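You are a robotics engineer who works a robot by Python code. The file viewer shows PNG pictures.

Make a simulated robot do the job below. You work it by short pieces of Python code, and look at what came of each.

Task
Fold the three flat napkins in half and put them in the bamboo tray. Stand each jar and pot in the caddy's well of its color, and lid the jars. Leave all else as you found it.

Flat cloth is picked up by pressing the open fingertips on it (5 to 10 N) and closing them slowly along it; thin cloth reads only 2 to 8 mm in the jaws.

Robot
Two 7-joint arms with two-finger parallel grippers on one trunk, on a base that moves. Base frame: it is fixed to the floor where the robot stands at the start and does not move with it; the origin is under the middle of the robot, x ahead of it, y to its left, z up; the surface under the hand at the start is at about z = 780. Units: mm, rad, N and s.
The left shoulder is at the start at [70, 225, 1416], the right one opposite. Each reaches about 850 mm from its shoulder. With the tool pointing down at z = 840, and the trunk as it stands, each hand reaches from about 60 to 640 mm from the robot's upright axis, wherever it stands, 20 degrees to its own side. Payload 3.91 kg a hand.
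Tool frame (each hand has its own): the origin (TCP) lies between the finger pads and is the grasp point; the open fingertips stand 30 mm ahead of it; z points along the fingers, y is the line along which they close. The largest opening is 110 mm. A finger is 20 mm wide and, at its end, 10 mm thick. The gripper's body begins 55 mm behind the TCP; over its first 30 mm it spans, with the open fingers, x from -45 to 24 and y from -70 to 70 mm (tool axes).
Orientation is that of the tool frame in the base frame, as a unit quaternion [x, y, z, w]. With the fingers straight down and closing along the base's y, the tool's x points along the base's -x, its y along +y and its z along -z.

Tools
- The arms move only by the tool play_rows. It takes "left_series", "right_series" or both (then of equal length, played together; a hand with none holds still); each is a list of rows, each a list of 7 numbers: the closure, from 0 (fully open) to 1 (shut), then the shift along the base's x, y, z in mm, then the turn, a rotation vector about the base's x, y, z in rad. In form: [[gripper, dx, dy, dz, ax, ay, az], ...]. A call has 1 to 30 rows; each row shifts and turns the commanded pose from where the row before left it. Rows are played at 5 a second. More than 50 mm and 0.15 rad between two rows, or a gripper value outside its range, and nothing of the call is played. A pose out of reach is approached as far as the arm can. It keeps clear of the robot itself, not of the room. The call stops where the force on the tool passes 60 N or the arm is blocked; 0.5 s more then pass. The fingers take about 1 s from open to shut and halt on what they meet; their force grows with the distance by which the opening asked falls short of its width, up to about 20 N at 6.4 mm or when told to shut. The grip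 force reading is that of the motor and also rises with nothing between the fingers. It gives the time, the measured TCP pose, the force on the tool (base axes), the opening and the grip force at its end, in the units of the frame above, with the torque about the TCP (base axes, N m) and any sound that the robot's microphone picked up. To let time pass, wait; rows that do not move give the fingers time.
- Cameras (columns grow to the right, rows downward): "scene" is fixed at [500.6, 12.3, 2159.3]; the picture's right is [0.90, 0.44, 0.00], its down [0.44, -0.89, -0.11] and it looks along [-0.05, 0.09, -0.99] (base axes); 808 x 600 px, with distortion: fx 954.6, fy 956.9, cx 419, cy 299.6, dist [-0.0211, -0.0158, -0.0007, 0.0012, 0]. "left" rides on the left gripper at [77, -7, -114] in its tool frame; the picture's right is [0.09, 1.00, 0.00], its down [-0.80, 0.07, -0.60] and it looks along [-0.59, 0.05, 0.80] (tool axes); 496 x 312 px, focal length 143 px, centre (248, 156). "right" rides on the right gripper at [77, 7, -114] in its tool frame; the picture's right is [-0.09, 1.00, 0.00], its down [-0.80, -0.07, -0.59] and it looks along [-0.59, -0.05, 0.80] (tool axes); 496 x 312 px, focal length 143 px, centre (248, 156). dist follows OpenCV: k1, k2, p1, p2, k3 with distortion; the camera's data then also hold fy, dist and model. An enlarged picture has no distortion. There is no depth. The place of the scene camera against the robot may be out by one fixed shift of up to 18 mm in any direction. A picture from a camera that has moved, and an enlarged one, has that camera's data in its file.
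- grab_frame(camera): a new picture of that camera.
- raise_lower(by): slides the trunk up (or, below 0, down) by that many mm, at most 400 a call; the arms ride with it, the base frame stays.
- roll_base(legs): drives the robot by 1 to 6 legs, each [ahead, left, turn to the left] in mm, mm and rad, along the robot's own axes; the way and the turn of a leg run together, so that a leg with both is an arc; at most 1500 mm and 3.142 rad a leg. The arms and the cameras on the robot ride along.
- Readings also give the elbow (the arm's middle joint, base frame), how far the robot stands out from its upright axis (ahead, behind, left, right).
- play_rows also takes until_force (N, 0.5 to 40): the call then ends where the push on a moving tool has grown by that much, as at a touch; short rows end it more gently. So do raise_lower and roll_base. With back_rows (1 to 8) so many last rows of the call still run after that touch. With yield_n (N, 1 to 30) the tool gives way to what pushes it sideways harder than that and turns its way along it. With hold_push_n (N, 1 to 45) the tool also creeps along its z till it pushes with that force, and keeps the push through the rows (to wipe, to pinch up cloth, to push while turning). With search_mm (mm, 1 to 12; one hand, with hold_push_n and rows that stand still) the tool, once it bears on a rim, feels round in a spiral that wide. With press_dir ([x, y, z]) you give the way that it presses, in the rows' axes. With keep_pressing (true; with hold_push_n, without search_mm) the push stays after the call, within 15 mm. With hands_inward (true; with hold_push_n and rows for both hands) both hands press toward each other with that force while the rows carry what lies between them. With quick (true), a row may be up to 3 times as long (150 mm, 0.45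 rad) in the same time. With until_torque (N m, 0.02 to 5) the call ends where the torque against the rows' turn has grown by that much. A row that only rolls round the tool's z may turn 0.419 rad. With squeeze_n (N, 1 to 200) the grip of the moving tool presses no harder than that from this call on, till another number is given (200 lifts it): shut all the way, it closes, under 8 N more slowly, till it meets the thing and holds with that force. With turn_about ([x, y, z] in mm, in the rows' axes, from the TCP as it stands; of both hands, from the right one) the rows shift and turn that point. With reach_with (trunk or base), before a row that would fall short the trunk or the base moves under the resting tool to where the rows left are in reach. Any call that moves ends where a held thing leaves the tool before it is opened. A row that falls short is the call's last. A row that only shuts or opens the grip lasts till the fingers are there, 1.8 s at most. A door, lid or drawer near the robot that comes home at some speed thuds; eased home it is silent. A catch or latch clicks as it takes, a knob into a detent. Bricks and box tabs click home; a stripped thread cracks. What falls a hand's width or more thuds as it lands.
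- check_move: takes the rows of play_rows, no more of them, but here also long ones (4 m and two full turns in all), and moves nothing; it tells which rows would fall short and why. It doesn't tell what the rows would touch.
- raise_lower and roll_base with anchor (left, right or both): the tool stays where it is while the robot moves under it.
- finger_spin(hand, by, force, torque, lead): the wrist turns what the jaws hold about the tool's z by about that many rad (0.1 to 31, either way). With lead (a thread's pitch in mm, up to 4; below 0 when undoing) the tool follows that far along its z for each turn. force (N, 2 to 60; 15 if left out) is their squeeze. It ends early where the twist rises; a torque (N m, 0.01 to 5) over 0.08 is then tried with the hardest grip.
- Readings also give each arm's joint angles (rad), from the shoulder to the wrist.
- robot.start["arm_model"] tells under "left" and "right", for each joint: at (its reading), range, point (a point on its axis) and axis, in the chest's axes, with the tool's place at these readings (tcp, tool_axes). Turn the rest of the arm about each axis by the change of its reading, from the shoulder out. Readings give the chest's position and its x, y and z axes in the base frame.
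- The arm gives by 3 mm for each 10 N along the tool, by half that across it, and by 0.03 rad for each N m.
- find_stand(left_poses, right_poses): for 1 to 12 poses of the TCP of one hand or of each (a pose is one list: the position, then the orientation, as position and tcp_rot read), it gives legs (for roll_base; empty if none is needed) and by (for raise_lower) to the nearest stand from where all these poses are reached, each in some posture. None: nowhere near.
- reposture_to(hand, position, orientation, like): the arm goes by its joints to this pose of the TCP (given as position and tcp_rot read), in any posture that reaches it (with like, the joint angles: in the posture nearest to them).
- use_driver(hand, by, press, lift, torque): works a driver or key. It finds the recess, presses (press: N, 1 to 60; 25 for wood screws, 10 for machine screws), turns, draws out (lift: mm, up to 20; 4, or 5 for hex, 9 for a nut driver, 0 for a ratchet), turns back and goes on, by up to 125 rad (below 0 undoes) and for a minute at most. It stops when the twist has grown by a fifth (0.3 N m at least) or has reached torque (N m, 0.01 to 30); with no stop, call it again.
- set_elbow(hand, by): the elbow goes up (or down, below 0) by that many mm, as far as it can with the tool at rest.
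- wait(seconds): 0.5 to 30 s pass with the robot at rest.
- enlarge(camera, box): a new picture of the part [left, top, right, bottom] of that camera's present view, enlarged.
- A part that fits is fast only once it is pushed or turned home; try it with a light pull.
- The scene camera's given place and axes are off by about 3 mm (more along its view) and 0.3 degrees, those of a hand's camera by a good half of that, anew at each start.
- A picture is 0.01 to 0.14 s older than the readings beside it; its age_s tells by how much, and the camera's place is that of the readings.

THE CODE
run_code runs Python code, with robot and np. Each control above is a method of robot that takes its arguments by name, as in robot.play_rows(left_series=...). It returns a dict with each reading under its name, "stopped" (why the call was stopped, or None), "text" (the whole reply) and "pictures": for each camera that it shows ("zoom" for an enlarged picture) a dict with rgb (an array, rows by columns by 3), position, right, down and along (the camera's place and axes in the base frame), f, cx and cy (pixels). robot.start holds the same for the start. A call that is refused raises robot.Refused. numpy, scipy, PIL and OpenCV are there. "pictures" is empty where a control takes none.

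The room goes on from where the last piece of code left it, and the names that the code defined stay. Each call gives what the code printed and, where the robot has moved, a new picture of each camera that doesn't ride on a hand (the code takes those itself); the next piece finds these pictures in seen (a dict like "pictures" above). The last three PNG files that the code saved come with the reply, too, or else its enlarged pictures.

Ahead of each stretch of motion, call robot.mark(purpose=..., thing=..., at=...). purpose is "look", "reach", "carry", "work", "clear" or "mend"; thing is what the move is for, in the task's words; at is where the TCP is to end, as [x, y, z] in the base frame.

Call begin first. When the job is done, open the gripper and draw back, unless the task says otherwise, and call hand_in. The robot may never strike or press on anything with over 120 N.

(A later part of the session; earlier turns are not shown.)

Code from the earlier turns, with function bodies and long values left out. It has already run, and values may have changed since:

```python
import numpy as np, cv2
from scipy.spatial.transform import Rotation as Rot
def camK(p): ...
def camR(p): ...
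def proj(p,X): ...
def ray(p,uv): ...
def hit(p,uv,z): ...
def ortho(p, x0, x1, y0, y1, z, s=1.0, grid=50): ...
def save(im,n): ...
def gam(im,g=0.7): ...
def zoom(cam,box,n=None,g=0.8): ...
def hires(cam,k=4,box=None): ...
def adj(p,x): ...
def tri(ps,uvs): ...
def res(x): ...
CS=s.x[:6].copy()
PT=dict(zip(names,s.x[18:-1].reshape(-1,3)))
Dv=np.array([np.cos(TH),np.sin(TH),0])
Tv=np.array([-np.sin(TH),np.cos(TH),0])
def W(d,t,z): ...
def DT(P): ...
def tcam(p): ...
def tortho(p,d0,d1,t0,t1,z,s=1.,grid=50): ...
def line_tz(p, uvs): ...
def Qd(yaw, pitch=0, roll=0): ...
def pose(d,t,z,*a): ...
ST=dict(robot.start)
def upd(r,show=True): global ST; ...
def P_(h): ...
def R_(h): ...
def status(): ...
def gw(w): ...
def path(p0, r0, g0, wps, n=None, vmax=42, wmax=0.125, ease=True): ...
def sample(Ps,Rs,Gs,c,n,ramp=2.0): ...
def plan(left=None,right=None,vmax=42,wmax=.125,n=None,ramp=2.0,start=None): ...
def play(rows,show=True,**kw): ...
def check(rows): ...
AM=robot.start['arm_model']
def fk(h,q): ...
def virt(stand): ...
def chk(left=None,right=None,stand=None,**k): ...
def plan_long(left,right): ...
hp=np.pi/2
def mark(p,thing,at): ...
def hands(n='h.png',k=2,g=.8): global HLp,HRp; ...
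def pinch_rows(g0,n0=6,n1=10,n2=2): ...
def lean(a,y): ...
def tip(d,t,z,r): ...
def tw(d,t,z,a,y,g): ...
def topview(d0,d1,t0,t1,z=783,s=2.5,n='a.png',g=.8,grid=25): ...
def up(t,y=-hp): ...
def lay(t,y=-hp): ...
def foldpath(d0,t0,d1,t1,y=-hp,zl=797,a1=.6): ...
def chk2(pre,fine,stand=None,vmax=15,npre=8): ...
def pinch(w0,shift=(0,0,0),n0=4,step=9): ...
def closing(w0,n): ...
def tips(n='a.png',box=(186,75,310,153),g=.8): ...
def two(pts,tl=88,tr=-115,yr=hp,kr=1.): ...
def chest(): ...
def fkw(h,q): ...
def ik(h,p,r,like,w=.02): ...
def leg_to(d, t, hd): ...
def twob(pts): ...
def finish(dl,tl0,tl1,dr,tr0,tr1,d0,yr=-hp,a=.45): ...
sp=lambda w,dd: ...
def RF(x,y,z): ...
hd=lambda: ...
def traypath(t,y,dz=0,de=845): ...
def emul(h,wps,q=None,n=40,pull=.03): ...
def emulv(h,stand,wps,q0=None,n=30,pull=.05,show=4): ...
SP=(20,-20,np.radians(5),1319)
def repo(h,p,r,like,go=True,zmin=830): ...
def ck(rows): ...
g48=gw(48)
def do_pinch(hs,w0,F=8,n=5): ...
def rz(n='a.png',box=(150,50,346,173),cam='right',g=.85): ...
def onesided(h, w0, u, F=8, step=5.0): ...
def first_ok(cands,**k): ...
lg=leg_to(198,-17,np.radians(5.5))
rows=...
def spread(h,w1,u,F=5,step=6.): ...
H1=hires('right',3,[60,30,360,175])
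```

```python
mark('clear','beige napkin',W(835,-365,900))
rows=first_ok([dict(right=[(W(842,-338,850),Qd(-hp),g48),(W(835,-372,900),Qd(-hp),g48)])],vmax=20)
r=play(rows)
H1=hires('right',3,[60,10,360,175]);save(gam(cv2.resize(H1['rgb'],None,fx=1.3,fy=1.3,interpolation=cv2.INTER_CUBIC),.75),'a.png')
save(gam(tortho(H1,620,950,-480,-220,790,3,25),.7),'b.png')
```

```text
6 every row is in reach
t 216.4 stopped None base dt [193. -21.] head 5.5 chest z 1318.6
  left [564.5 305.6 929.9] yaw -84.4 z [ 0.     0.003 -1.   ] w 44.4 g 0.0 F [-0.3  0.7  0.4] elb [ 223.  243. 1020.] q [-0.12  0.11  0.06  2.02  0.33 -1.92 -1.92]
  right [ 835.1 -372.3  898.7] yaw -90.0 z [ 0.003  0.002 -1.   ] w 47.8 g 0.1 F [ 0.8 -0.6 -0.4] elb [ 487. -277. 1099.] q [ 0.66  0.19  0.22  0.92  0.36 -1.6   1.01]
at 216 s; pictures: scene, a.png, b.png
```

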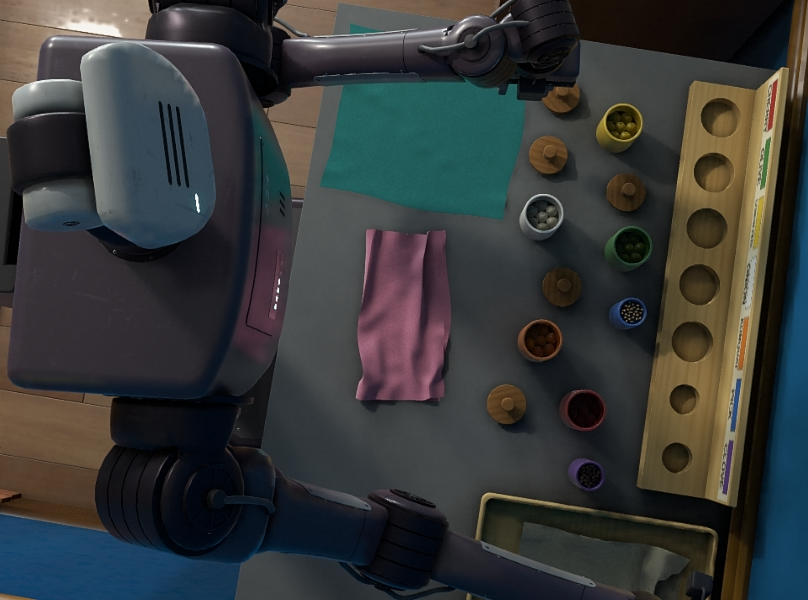

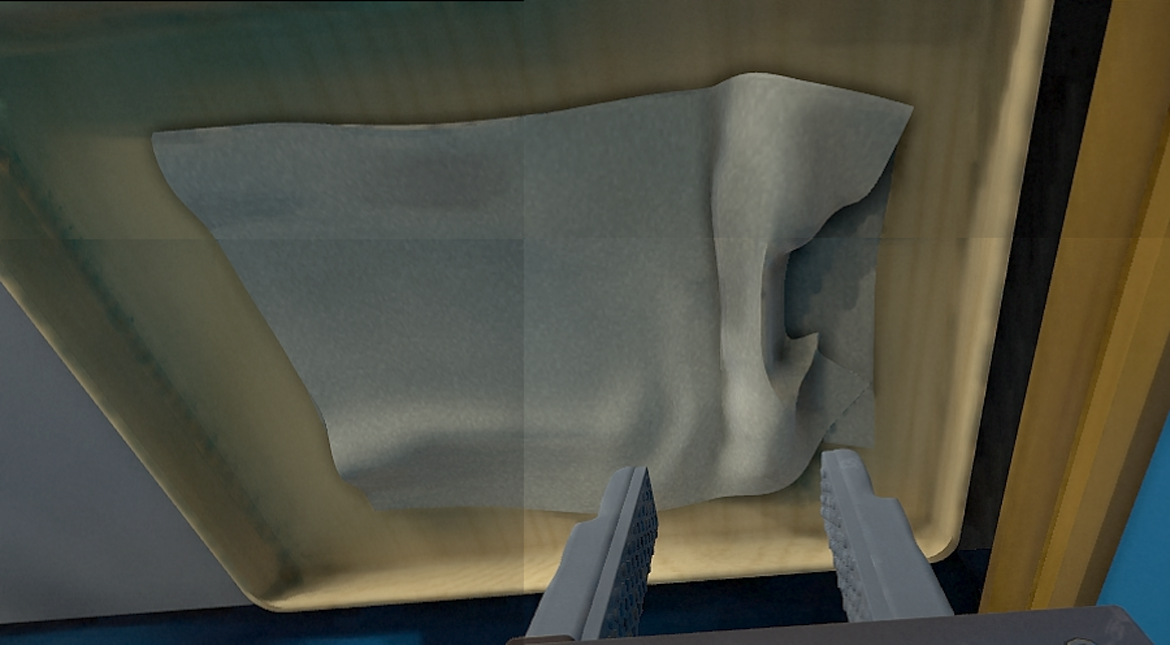

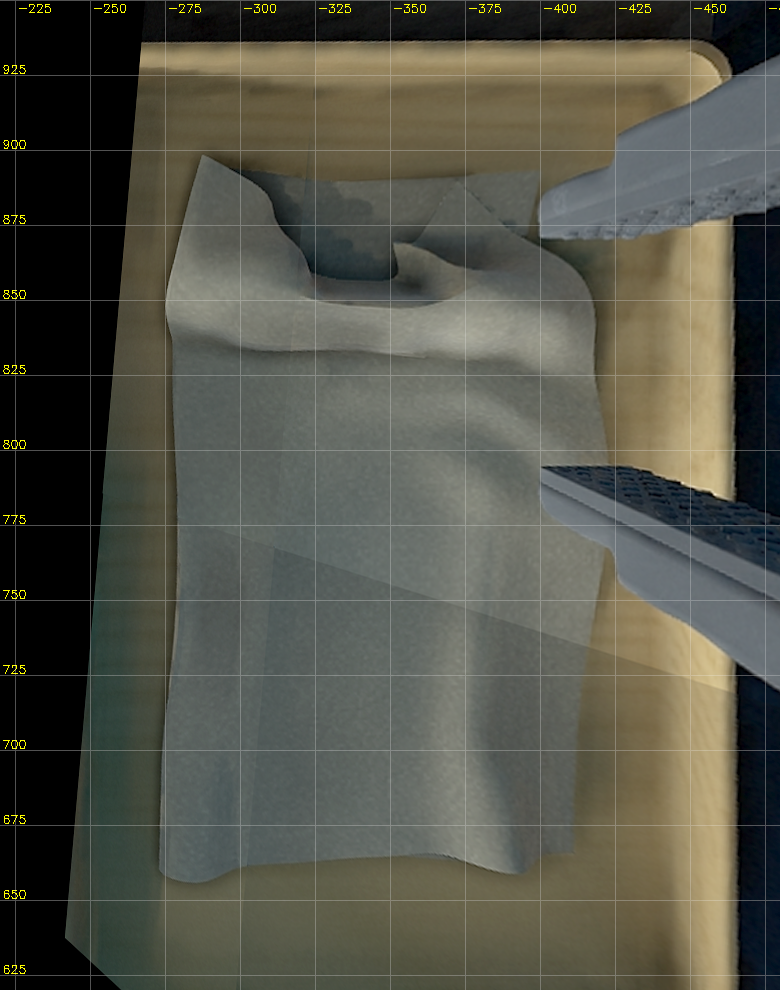

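```python
mark('work','beige napkin',W(850,-348,818))
rows=first_ok([dict(right=[(W(838,-345,850),Qd(-hp),gw(30)),(W(836,-343,822),Qd(-hp),gw(30))])],vmax=18)
r=play(rows,False)
r=play({'right_series':[[gw(30),0,0,0,0,0,0]]*5},False,hold_push_n=5);print(DT(P_('right')),ST['right_force'])
out=[[gw(30+6*(i+1))]+list(map(float,W(3,0,0)))+[0,0,0] for i in range(5)]+[[gw(60),0,0,0,0,0,0]]*2
print(ck({'right_series':out}))
r=play({'right_series':out},hold_push_n=5)
mark('clear','beige napkin',W(800,-350,900))
r=play(plan(right=[(W(848,-343,850),Qd(-hp),gw(56)),(W(805,-355,900),Qd(-hp),gw(56))],vmax=22))
H1=hires('right',3,[60,10,360,175]);save(gam(cv2.resize(H1['rgb'],None,fx=1.3,fy=1.3,interpolation=cv2.INTER_CUBIC),.75),'a.png')
save(gam(tortho(H1,620,950,-480,-220,790,3,25),.7),'b.png')
```

```text
6 every row is in reach
[ 835.7715303  -342.38640325  817.6       ] [1.2, -1.7, 4.9]
every row is in reach
t 221.1 stopped None base dt [193. -21.] head 5.5 chest z 1318.6
  left [564.3 305.9 929.8] yaw -84.4 z [ 0.     0.003 -1.   ] w 44.4 g 0.1 F [0.  0.7 0.6] elb [ 223.  243. 1020.] q [-0.12  0.11  0.06  2.02  0.33 -1.92 -1.92]
  right [ 851.5 -342.5  817.7] yaw -89.9 z [ 0.002  0.001 -1.   ] w 59.8 g 0.0 F [ 0.8 -2.   4.6] elb [ 520. -267. 1132.] q [ 0.82  0.16  0.26  0.45  0.28 -1.27  1.1 ]
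t 223.2 stopped None base dt [193. -21.] head 5.5 chest z 1318.6
  left [564.3 305.7 930. ] yaw -84.4 z [ 0.     0.003 -1.   ] w 44.4 g 0.1 F [0.2 1.  0.5] elb [ 223.  243. 1020.] q [-0.12  0.11  0.06  2.02  0.33 -1.92 -1.92]
  right [ 804.5 -355.4  898.7] yaw -89.9 z [ 0.     0.003 -1.   ] w 55.9 g 0.0 F [ 0.8 -0.1  0.2] elb [ 456. -272. 1074.] q [ 0.53  0.16  0.18  1.12  0.45 -1.68  0.97]
at 223 s; pictures: scene, a.png, b.png
```

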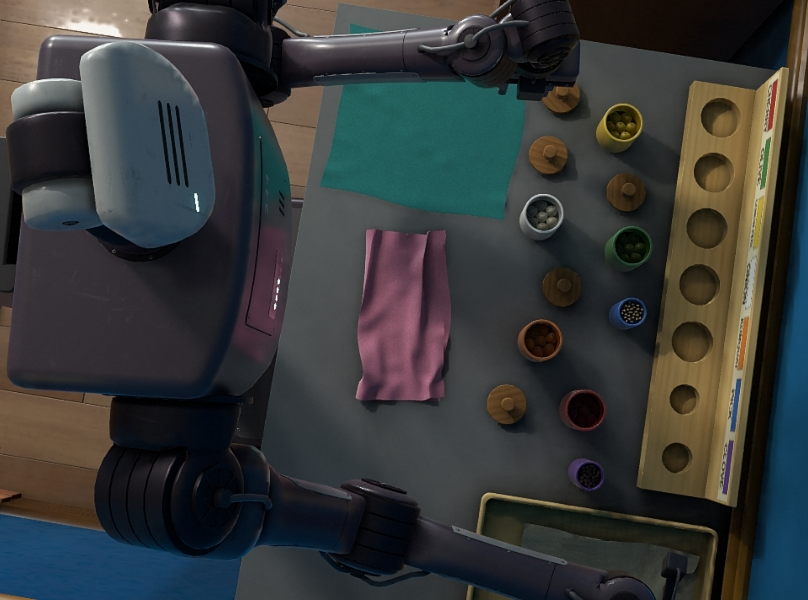

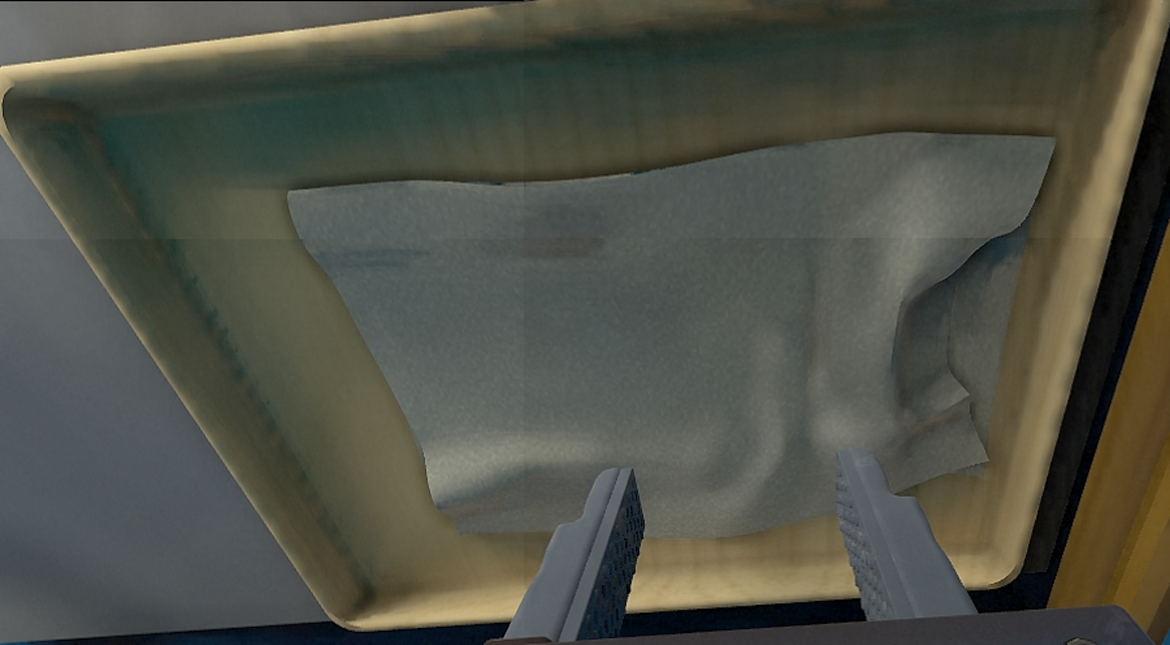

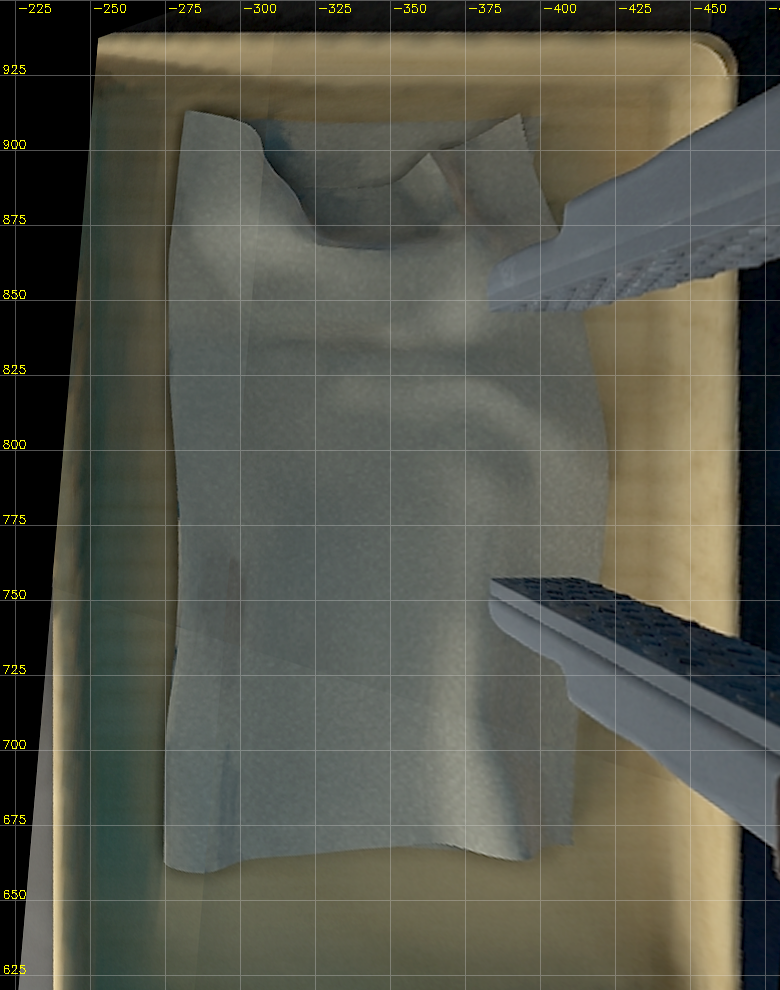

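```python
import inspect
status()
```

```text
t 223.2 stopped None base dt [193. -21.] head 5.5 chest z 1318.6
  left [564.3 305.7 930. ] yaw -84.4 z [ 0.     0.003 -1.   ] w 44.4 g 0.1 F [0.2 1.  0.5] elb [ 223.  243. 1020.] q [-0.12  0.11  0.06  2.02  0.33 -1.92 -1.92]
  right [ 804.5 -355.4  898.7] yaw -89.9 z [ 0.     0.003 -1.   ] w 55.9 g 0.0 F [ 0.8 -0.1  0.2] elb [ 456. -272. 1074.] q [ 0.53  0.16  0.18  1.12  0.45 -1.68  0.97]
at 223 s; pictures: none, as the robot has not moved
```

```python
p=topview(250,960,-460,450,783,1.6,'a.png',.8,50)
hands('h.png')
print(PT)
```

```text
{'pinkFL': array([518.0676506 , 273.20415011, 780.67797609]), 'pinkFR': array([587.86390797,  32.65796959, 780.59343466]), 'beigeFL': array([602.9118282 ,  -4.29037193, 781.07607655]), 'beigeNR': array([ 411.33290398, -318.04331796,  780.69541942]), 'tealFR': array([502.973455  , 309.75026851, 780.58760479]), 'tealFL': array([433.64522786, 550.46066927, 780.85495297]), 'lidA': array([497.80815329, 513.02002084, 813.36846248]), 'lidB': array([520.43237088, 423.10419287, 811.01747532]), 'lidC': array([644.53525237, 423.07065362, 810.91888988]), 'lidD': array([620.2190176 , 257.31595554, 811.71193107]), 'lidE': array([620.10707473,  71.91887864, 812.04752515]), 'cadFLt': array([664.63448705, 612.20442528, 805.69808164]), 'cadFLb': array([663.95947253, 610.63464451, 782.77882622]), 'cadBLt': array([750.41057628, 639.24588274, 806.14909001]), 'white': array([549.54770237, 332.44946665, 837.64066905]), 'yellow': array([594.61320631, 499.53993313, 837.15344585]), 'green': array([680.49745824, 345.64205402, 837.42227172]), 'purple': array([759.6433567 ,  31.93641802, 843.12461518])}
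at 223 s; pictures: a.png, h.png
```

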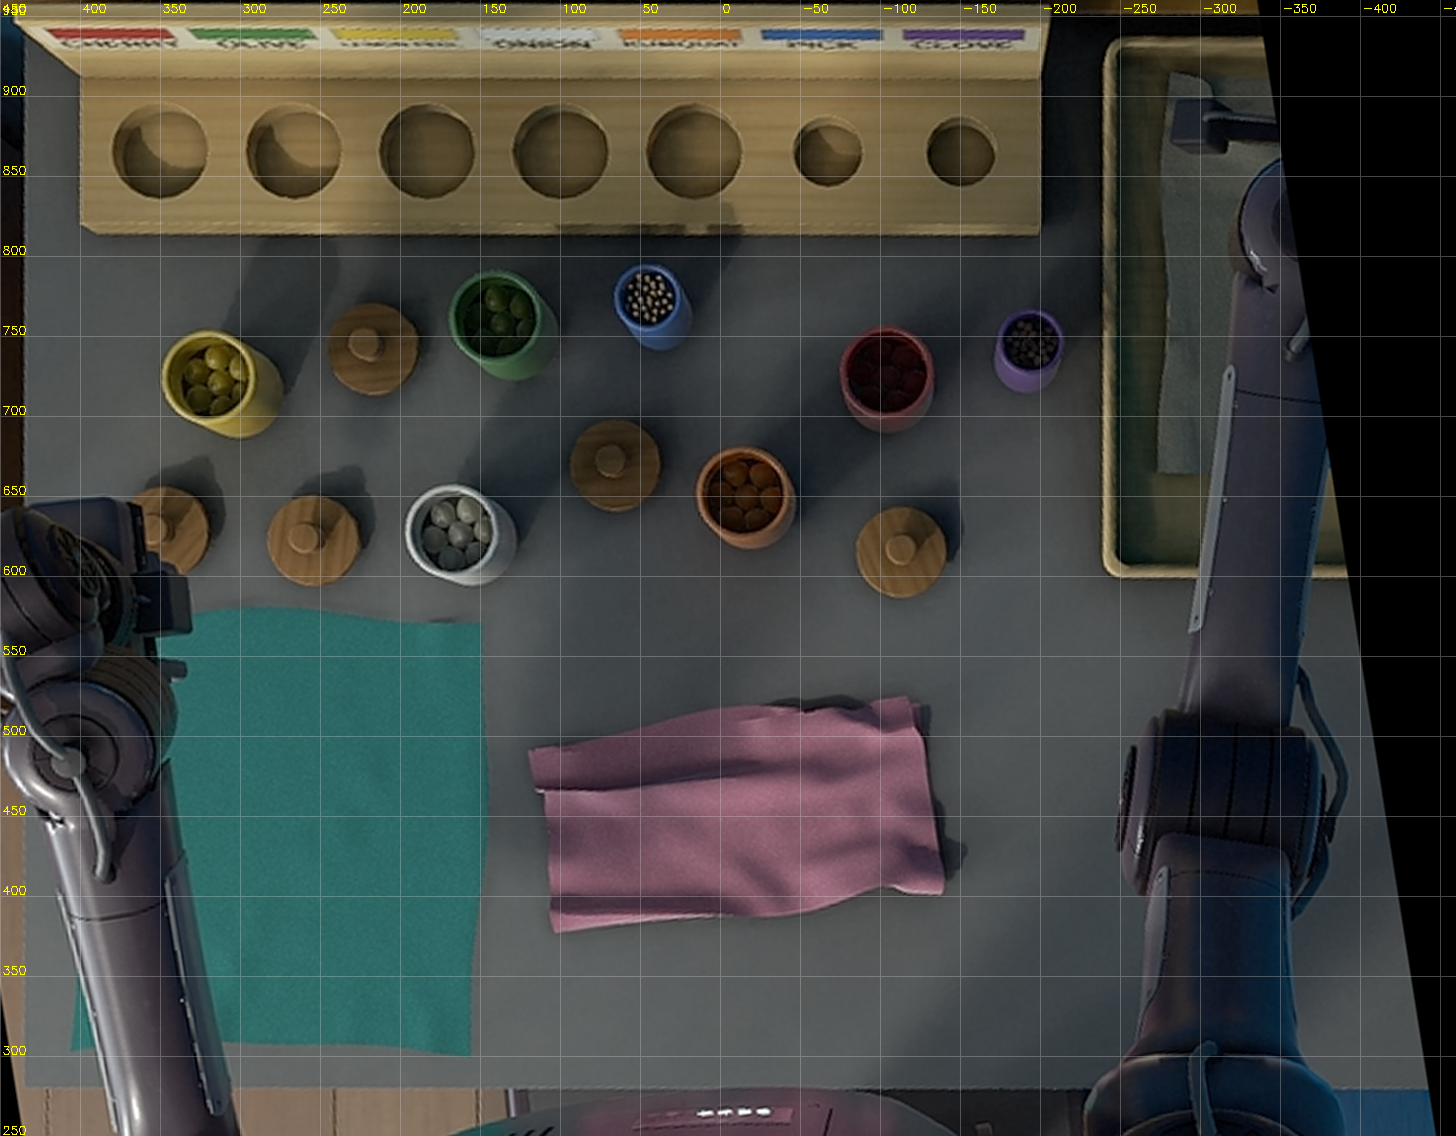

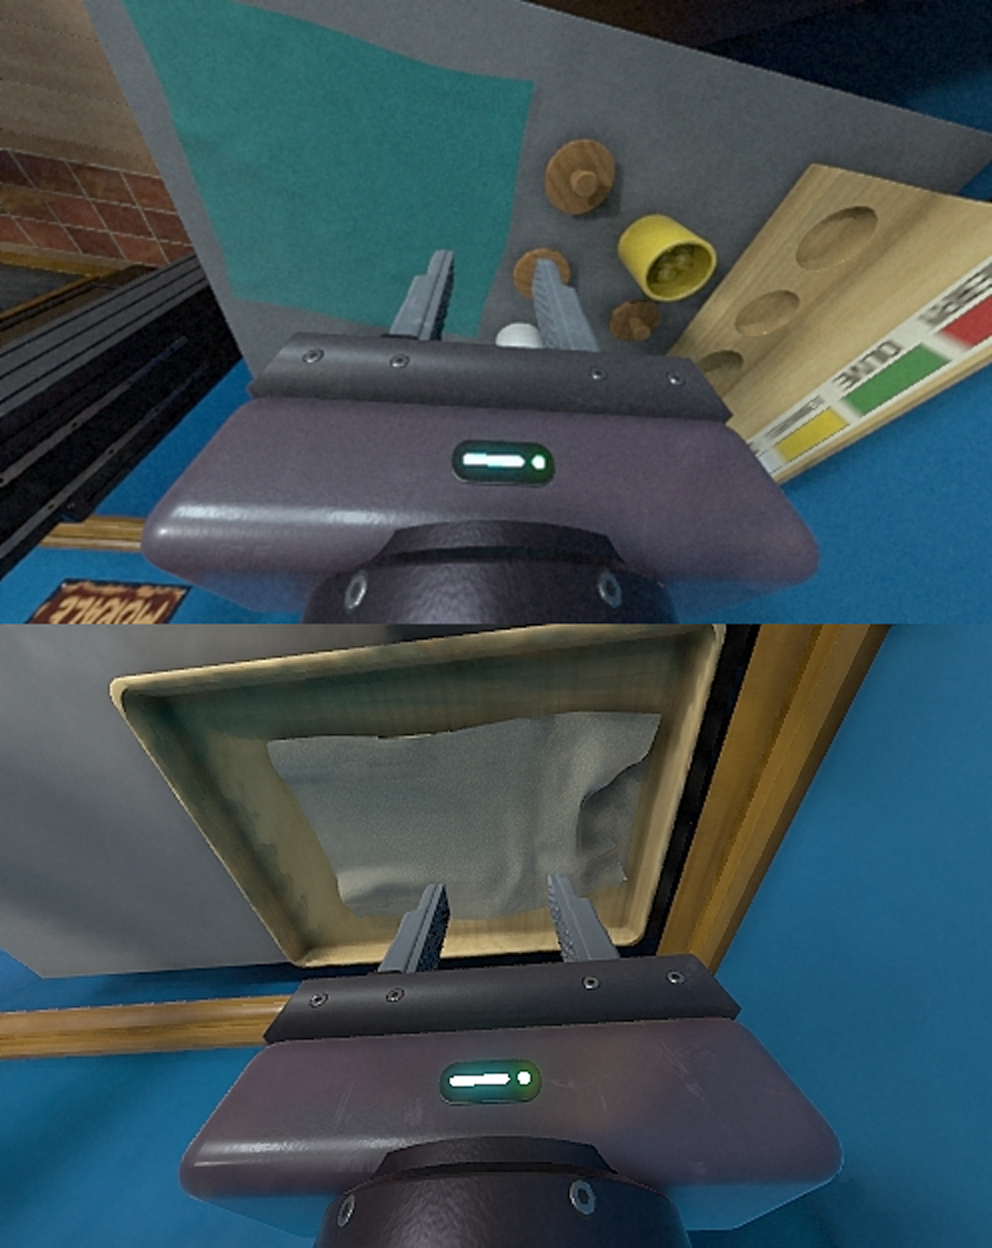

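```python
p=topview(370,540,-170,-30,783,7,'a.png',.7,10)
p=topview(360,520,10,150,783,7,'b.png',.7,10)
```

```text
at 223 s; pictures: a.png, b.png
```

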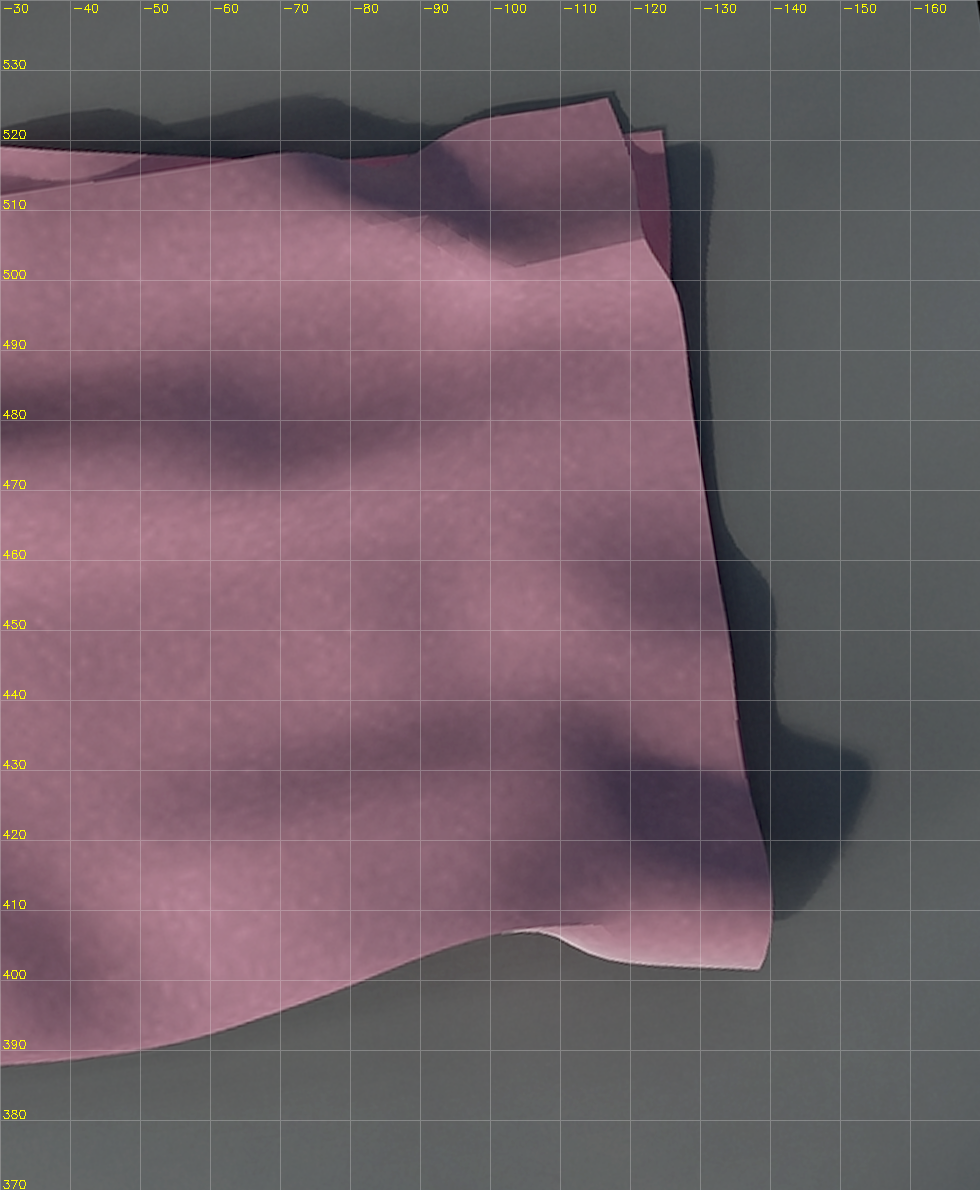

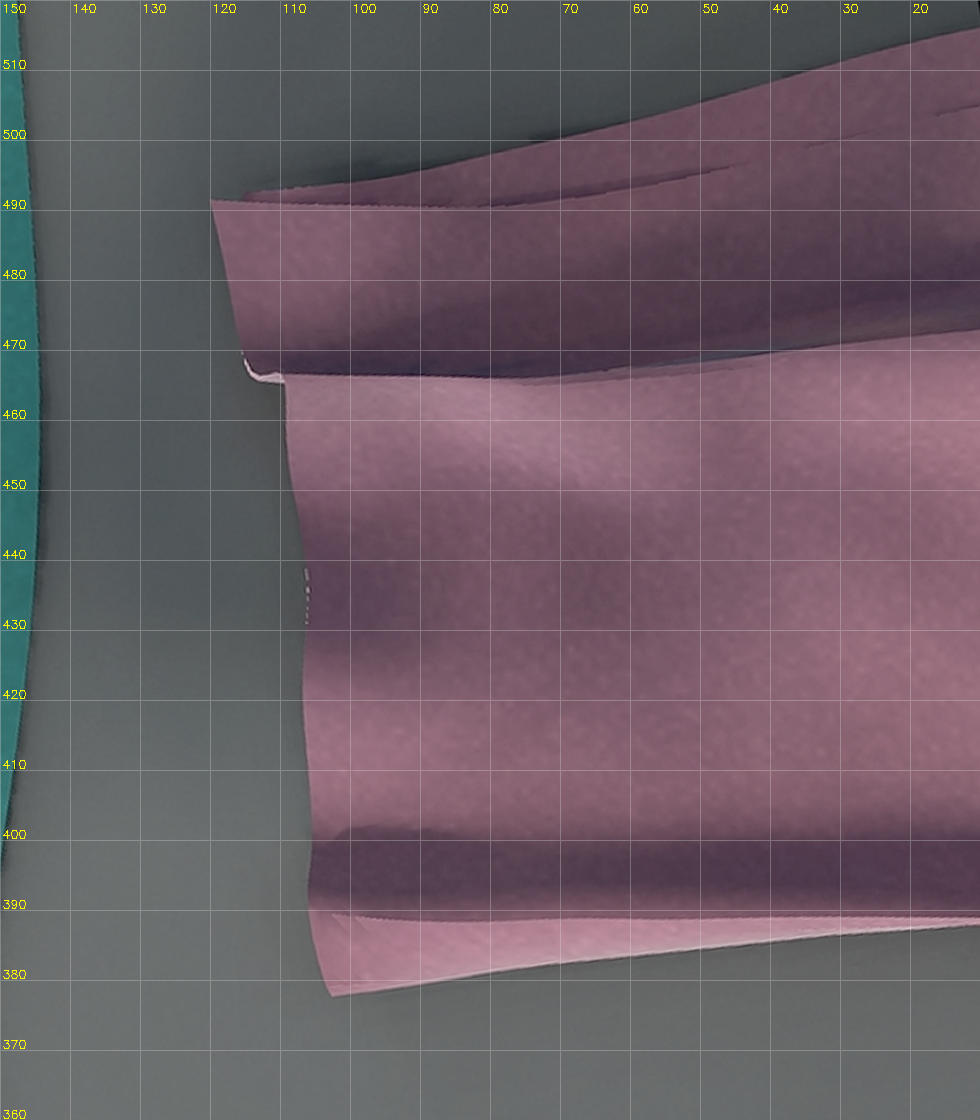

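```python
am=robot.start['arm_model']['right']
print([np.round(j['range'],2).tolist() for j in (am['joints'] if isinstance(am,dict) and 'joints' in am else am)])
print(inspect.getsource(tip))
SP=(20,-20,np.radians(5),1319)
for y0,y1 in((np.radians(-173.5),-hp),(np.radians(6.5),hp)):
    print('yaw',np.degrees(y0))
    wps=[tw(632,-371,869,0,-hp,1),tw(520,-200,880,0,(y0-hp)/2,1),tw(459,-107,830,0,y0,1),tw(459,-107,781,0,y0,1),tw(460,-90,880,.15,y0+.2,1),tw(480,-130,975,.35,(y0+y1)/2,1),tw(510,-300,975,.35,y1,1),tw(555,-345,930,.35,y1,1),tw(625,-345,865,.3,y1,1)]
    emulv('right',SP,wps,np.array(ST['right_joint angles']),n=40,show=3)
```

```text
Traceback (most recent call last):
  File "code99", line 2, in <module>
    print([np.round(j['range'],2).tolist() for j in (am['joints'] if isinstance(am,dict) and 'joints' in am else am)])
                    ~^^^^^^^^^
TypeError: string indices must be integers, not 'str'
at 223 s; pictures: none, as the robot has not moved
```

```python
print({k:(np.round(v['range'],2).tolist() if isinstance(v,dict) and 'range' in v else None) for k,v in am.items()})
SP=(20,-20,np.radians(5),1319)
for y0,y1 in((np.radians(-173.5),-hp),(np.radians(6.5),hp)):
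    print('yaw',np.degrees(y0))
    wps=[tw(632,-371,869,0,-hp,1),tw(520,-200,880,0,(y0-hp)/2,1),tw(459,-107,830,0,y0,1),tw(459,-107,781,0,y0,1),tw(460,-90,880,.15,y0+.2,1),tw(480,-130,975,.35,(y0+y1)/2,1),tw(510,-300,975,.35,y1,1),tw(555,-345,930,.35,y1,1),tw(625,-345,865,.3,y1,1)]
    emulv('right',SP,wps,np.array(ST['right_joint angles']),n=40,show=3)
```

```text
{'at': None, 'range': None, 'point': None, 'axis': None, 'slides': None, 'tcp': None, 'tool_axes': None}
yaw -173.5
 start [ 0.54  0.18  0.28  1.1   0.06 -1.66  1.27] [ 283. -281. 1076.] 0.0
   [ 0.33  0.1   0.12  1.43  0.24 -1.78  1.55] [ 230. -259. 1043.] 0.0
   [ 0.2   0.09 -0.06  1.62  0.38 -1.84  1.89] [ 192. -256. 1030.] 0.0
   [ 0.13  0.11 -0.23  1.73  0.48 -1.86  2.24] [ 171. -260. 1025.] 0.0
   [ 0.08  0.12 -0.39  1.76  0.56 -1.83  2.61] [ 156. -262. 1022.] 0.0
   [ 0.05  0.1  -0.47  1.72  0.62 -1.76  2.9 ] [ 145. -255. 1021.] 0.0
   [-0.01  0.03 -0.41  1.62  0.55 -1.58  2.93] [ 127. -237. 1019.] 0.0
   [ 0.03  0.2  -0.57  1.94  0.47 -1.75  2.99] [ 141. -285. 1023.] 0.0
   [ 0.04  0.26 -0.52  2.11  0.31 -1.82  2.86] [ 147. -301. 1027.] 0.0
   [-0.03  0.23 -0.37  2.19  0.18 -1.77  2.59] [ 127. -298. 1025.] 0.0
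   [-0.12  0.1  -0.1   2.22  0.07 -1.75  2.13] [  98. -266. 1020.] 0.0
   [-0.08 -0.07  0.22  2.19 -0.03 -1.75  1.59] [ 105. -220. 1019.] 0.0
   [ 0.08 -0.11  0.43  1.99 -0.07 -1.68  1.28] [ 150. -210. 1022.] 0.0
   [ 0.23 -0.01  0.42  1.6  -0.04 -1.51  1.28] [ 197. -236. 1031.] 0.0
   [ 0.29  0.03  0.38  1.45 -0.02 -1.44  1.3 ] [ 216. -244. 1037.] 0.0
yaw 6.5
 start [ 0.54  0.18  0.28  1.1   0.06 -1.66  1.27] [ 283. -281. 1076.] 0.0
   [ 0.35  0.07  0.21  1.42 -0.03 -1.77  1.17] [ 233. -253. 1044.] 0.0
   [ 0.21  0.    0.13  1.61 -0.12 -1.82  1.05] [ 194. -233. 1030.] 0.0
   [ 0.12 -0.05  0.05  1.72 -0.2  -1.84  0.92] [ 166. -220. 1024.] 0.0
   [ 0.04 -0.07 -0.05  1.78 -0.28 -1.83  0.79] [ 141. -212. 1021.] 0.0
   [-0.01 -0.07 -0.13  1.77 -0.35 -1.78  0.65] [ 125. -213. 1020.] 0.0
   [-0.02 -0.01 -0.18  1.63 -0.39 -1.62  0.54] [ 124. -228. 1019.] 0.0
   [-0.06  0.01 -0.25  1.86 -0.42 -1.7   0.47] [ 113. -234. 1018.] 0.0
   [-0.05 -0.01 -0.23  2.05 -0.49 -1.81  0.24] [ 114. -228. 1018.] 0.0
   [-0.07 -0.04 -0.13  2.17 -0.54 -1.81 -0.09] [ 109. -222. 1019.] 0.0
   [-0.09 -0.13  0.08  2.2  -0.59 -1.78 -0.57] [ 100. -201. 1021.] 0.0
   [-0.01 -0.26  0.39  2.18 -0.6  -1.77 -1.19] [ 121. -167. 1027.] 0.0
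   [ 0.14 -0.2   0.59  2.   -0.56 -1.72 -1.56] [ 165. -182. 1028.] 0.0
   [ 0.23  0.01  0.48  1.59 -0.43 -1.51 -1.54] [ 199. -243. 1031.] 0.0
   [ 0.29  0.08  0.4   1.43 -0.36 -1.44 -1.53] [ 216. -259. 1038.] 0.0
at 223 s; pictures: none, as the robot has not moved
```

```python
print(np.round(AM['right']['range'],2).tolist())
yp=np.radians(6.5)
mark('reach','pink napkin',W(459,-107,845))
upd(robot.roll_base(legs=[leg_to(20,-20,np.radians(5))]))
rows=first_ok([dict(right=[tw(540,-250,875,0,-.85,gw(56)),tw(470,-125,850,0,-.05,gw(56)),tw(459,-107,812,0,yp,gw(56))])])
if rows:
    play(rows)
    hands('h.png')
    z=zoom('right',(186,75,310,153),'z.png',.7)
```

```text
[[-1.15, 2.97], [-0.4, 2.57], [-2.57, 2.57], [0.03, 2.51], [-1.47, 1.47], [-2.01, 2.01], [-3.0, 3.0]]
t 225.3 stopped None base dt [ 24. -16.] head 5.2 chest z 1318.6
  left [393.4 303.5 930. ] yaw -84.9 z [ 0.     0.003 -1.   ] w 44.4 g 0.1 F [-0.7  1.2  0.5] elb [  52.  244. 1020.] q [-0.12  0.11  0.06  2.02  0.33 -1.92 -1.92]
  right [ 627.4 -359.9  898.5] yaw -90.4 z [ 0.     0.003 -1.   ] w 55.9 g 0.0 F [ 2.6 -1.8 -1. ] elb [ 280. -273. 1074.] q [ 0.53  0.16  0.18  1.12  0.45 -1.68  0.97]
15 every row is in reach
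t 228.8 stopped None base dt [ 24. -16.] head 5.2 chest z 1318.2
  left [393.6 304.2 929.8] yaw -84.9 z [ 0.     0.003 -1.   ] w 44.4 g 0.0 F [-0.9  1.5  0.2] elb [  53.  244. 1020.] q [-0.12  0.11  0.06  2.02  0.32 -1.92 -1.92]
  right [ 458.6 -106.   842.3] yaw 6.3 z [-0.002  0.002 -1.   ] w 55.9 g 0.1 F [ 1.2 -0.4  2.1] elb [ 118. -228. 1018.] q [-0.04 -0.01 -0.22  1.7  -0.16 -1.67  0.36]
at 229 s; pictures: scene, h.png, z.png
```

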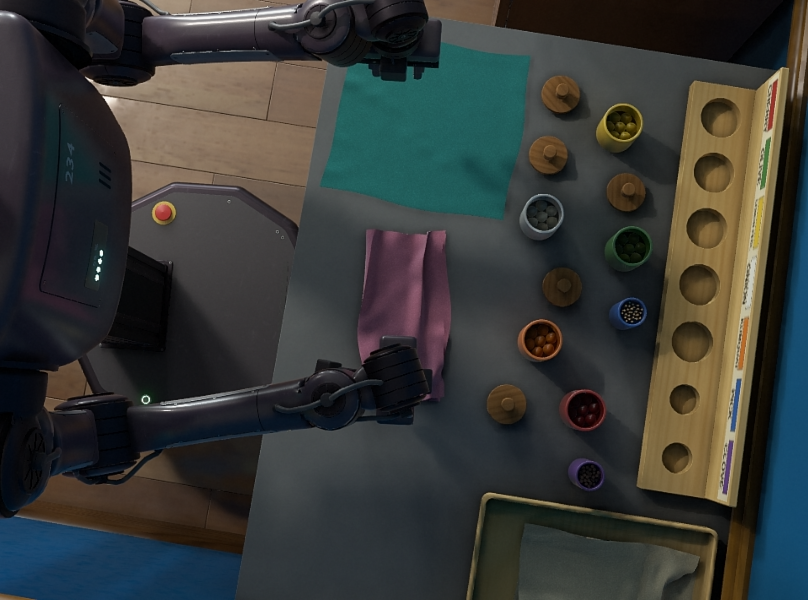

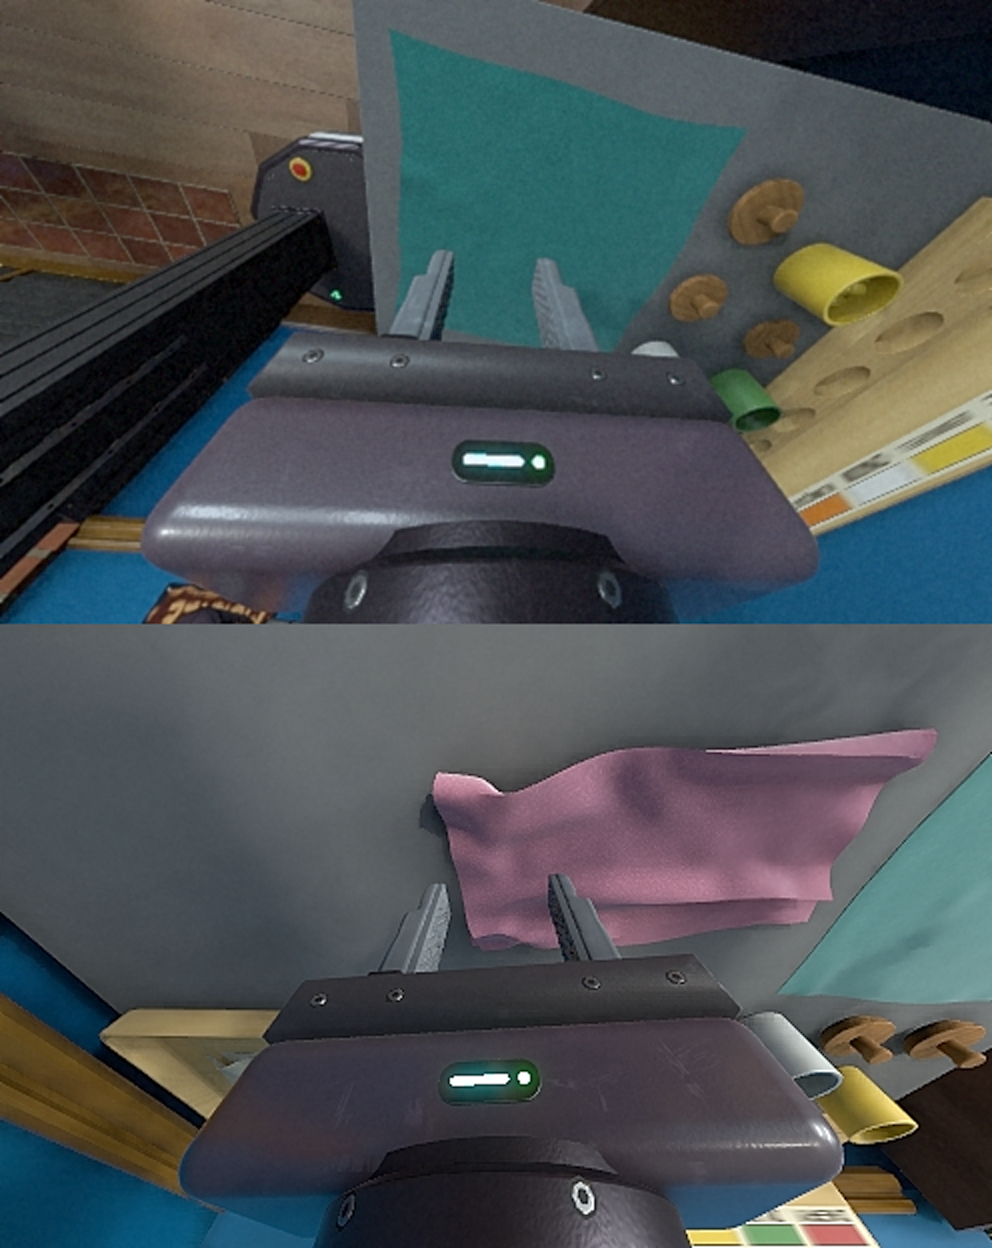

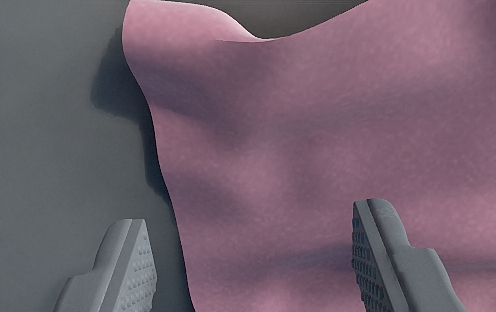

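```python
HS2=adj(hires('scene',4,(430,40,808,600)),CS)
r_=Qd(yp,0,.012)
mark('reach','pink napkin',W(459,-108.5,811))
play(plan(right=[(W(459,-108.5,813.5),r_,gw(58))],vmax=12))
print({k:v for k,v in ST.items() if 'torque' in k})
r=play({'right_series':[[gw(58),0,0,0,0,0,0]]*5},hold_push_n=8)
print({k:v for k,v in ST.items() if 'torque' in k}); print(DT(ST['right_torque']) if 'right_torque' in ST else '')
z=zoom('right',(186,75,310,153));save(gam(cv2.resize(z['rgb'],None,fx=2.5,fy=2.5,interpolation=cv2.INTER_CUBIC),.7),'z.png')
```

```text
t 229.9 stopped None base dt [ 24. -16.] head 5.2 chest z 1318.2
  left [393.6 304.2 929.7] yaw -84.9 z [ 0.     0.003 -1.   ] w 44.4 g 0.0 F [-0.8  1.5  0.1] elb [  53.  244. 1020.] q [-0.12  0.11  0.06  2.02  0.32 -1.92 -1.92]
  right [ 458.8 -108.7  813.3] yaw 6.6 z [ 0.003  0.01  -1.   ] w 56.1 g 0.1 F [ 3.5 -1.8 -0.4] elb [ 116. -230. 1018.] q [-0.04 -0.   -0.22  1.63 -0.17 -1.58  0.35]
{'left_wrist_torque': [-0.08, -0.4, 0.0], 'right_wrist_torque': [0.07, 0.56, 0.17]}
t 231.1 stopped None base dt [ 24. -16.] head 5.2 chest z 1318.2
  left [393.3 303.9 929.7] yaw -84.9 z [ 0.     0.003 -1.   ] w 44.4 g 0.1 F [-0.9  1.5  0.1] elb [  53.  244. 1020.] q [-0.12  0.11  0.06  2.02  0.32 -1.92 -1.92]
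  right [ 459.1 -109.2  810.9] yaw 6.7 z [ 0.004  0.018 -1.   ] w 58.4 g 0.1 F [ 0.8 -1.5  8.1] elb [ 117. -229. 1018.] q [-0.04 -0.01 -0.21  1.62 -0.17 -1.57  0.35]
{'left_wrist_torque': [-0.09, -0.38, -0.03], 'right_wrist_torque': [0.02, 0.25, 0.33]}
at 231 s; pictures: scene, z.png
```

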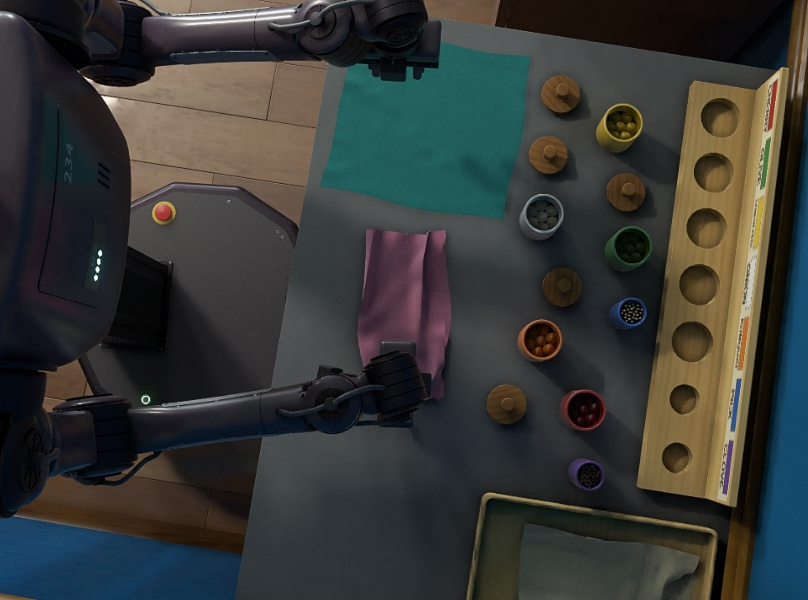

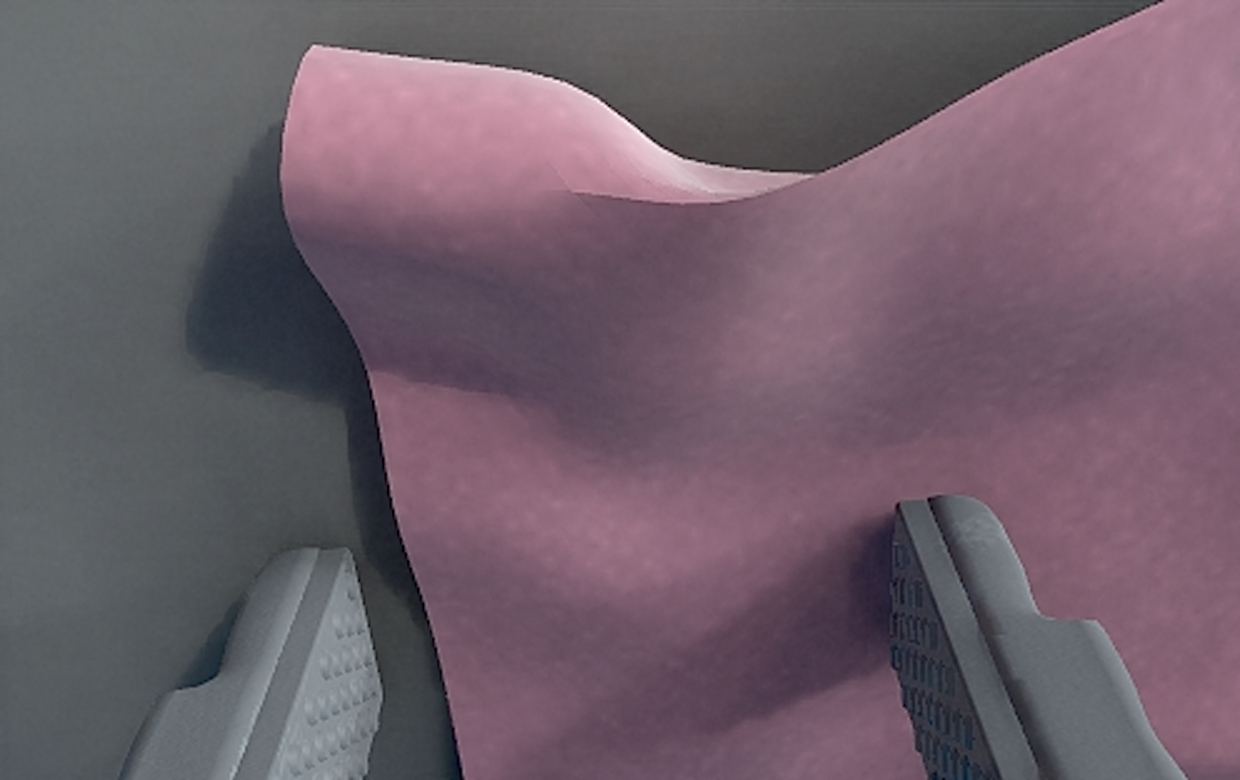

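```python
u=Rot.from_euler('z',yp).apply(Tv);ax=Rot.from_euler('z',yp).apply(Dv)
def crow(w0,w1,roll=0): return [gw(w1)]+list(map(float,u*(w0-max(w1,3))/2))+list(map(float,ax*roll))
ws=[58,53,48,43,38,33]
r=play({'right_series':[crow(a,b,.003) for a,b in zip(ws,ws[1:])]},hold_push_n=8)
z=zoom('right',(186,75,310,153));save(gam(cv2.resize(z['rgb'],None,fx=2.5,fy=2.5,interpolation=cv2.INTER_CUBIC),.7),'z.png')
```

```text
t 232.5 stopped None base dt [ 24. -16.] head 5.2 chest z 1318.3
  left [393.4 303.8 929.8] yaw -84.9 z [ 0.     0.003 -1.   ] w 44.4 g 0.1 F [-1.   1.6  0.3] elb [  53.  244. 1020.] q [-0.12  0.11  0.06  2.02  0.32 -1.92 -1.92]
  right [458.6 -97.3 810.9] yaw 6.8 z [ 0.003  0.03  -1.   ] w 30.6 g 0.1 F [ 2.3 -5.2  9.2] elb [ 118. -226. 1018.] q [-0.04 -0.02 -0.22  1.61 -0.16 -1.57  0.36]
at 233 s; pictures: scene, z.png
```

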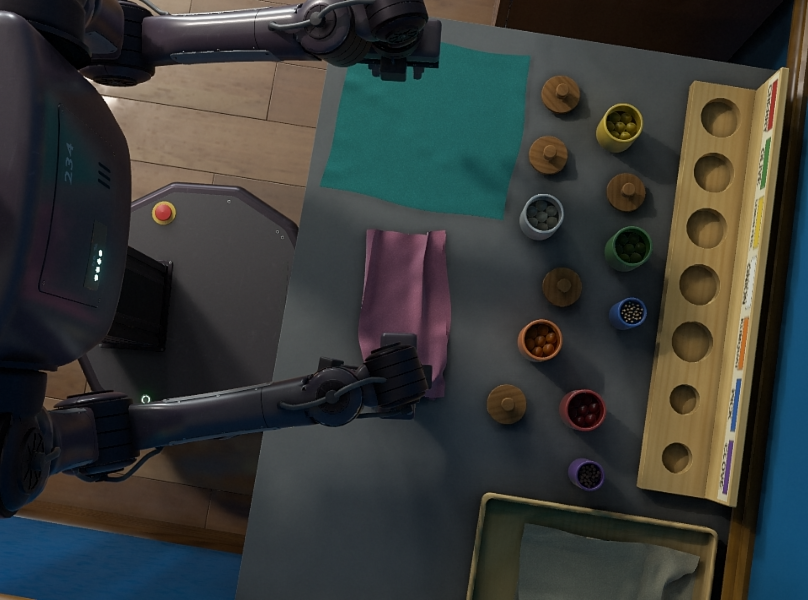

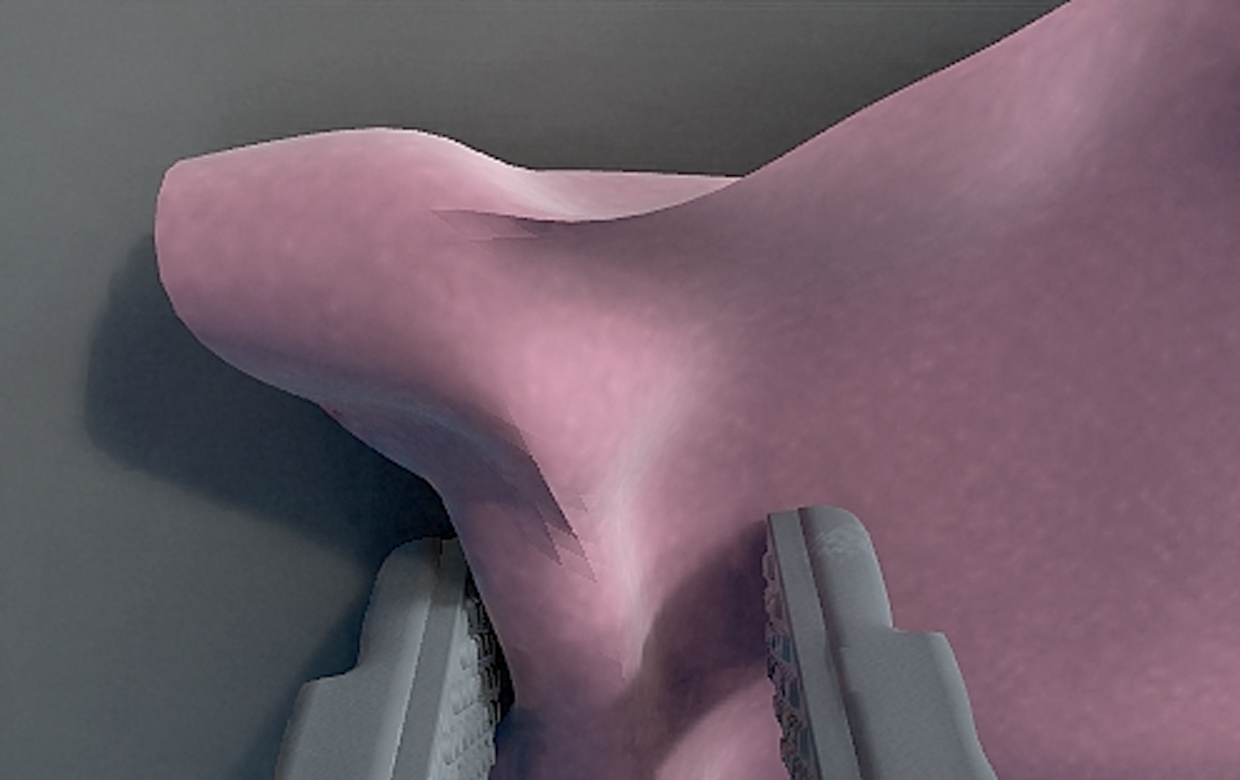

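```python
ws=[33,27,22,17,12,0]
r=play({'right_series':[crow(a,b,.002) for a,b in zip(ws,ws[1:])]+[[1,0,0,0,0,0,0]]*2},hold_push_n=8)
z=zoom('right',(166,70,330,173));save(gam(cv2.resize(z['rgb'],None,fx=2.5,fy=2.5,interpolation=cv2.INTER_CUBIC),.7),'z.png')
p=topview(370,540,-170,-30,783,6,'a.png',.7,10)
```

```text
t 234.1 stopped None base dt [ 24. -16.] head 5.2 chest z 1318.3
  left [393.4 303.7 930. ] yaw -84.9 z [ 0.     0.003 -1.   ] w 44.4 g 0.1 F [-1.4  1.9  0.6] elb [  53.  244. 1020.] q [-0.12  0.11  0.06  2.02  0.32 -1.92 -1.92]
  right [457.4 -83.8 811.3] yaw 6.5 z [ 0.001  0.036 -0.999] w 10.1 g 19.3 F [ 2.  -6.9  9. ] elb [ 121. -222. 1018.] q [-0.03 -0.02 -0.26  1.6  -0.15 -1.57  0.38]
at 234 s; pictures: scene, z.png, a.png
```

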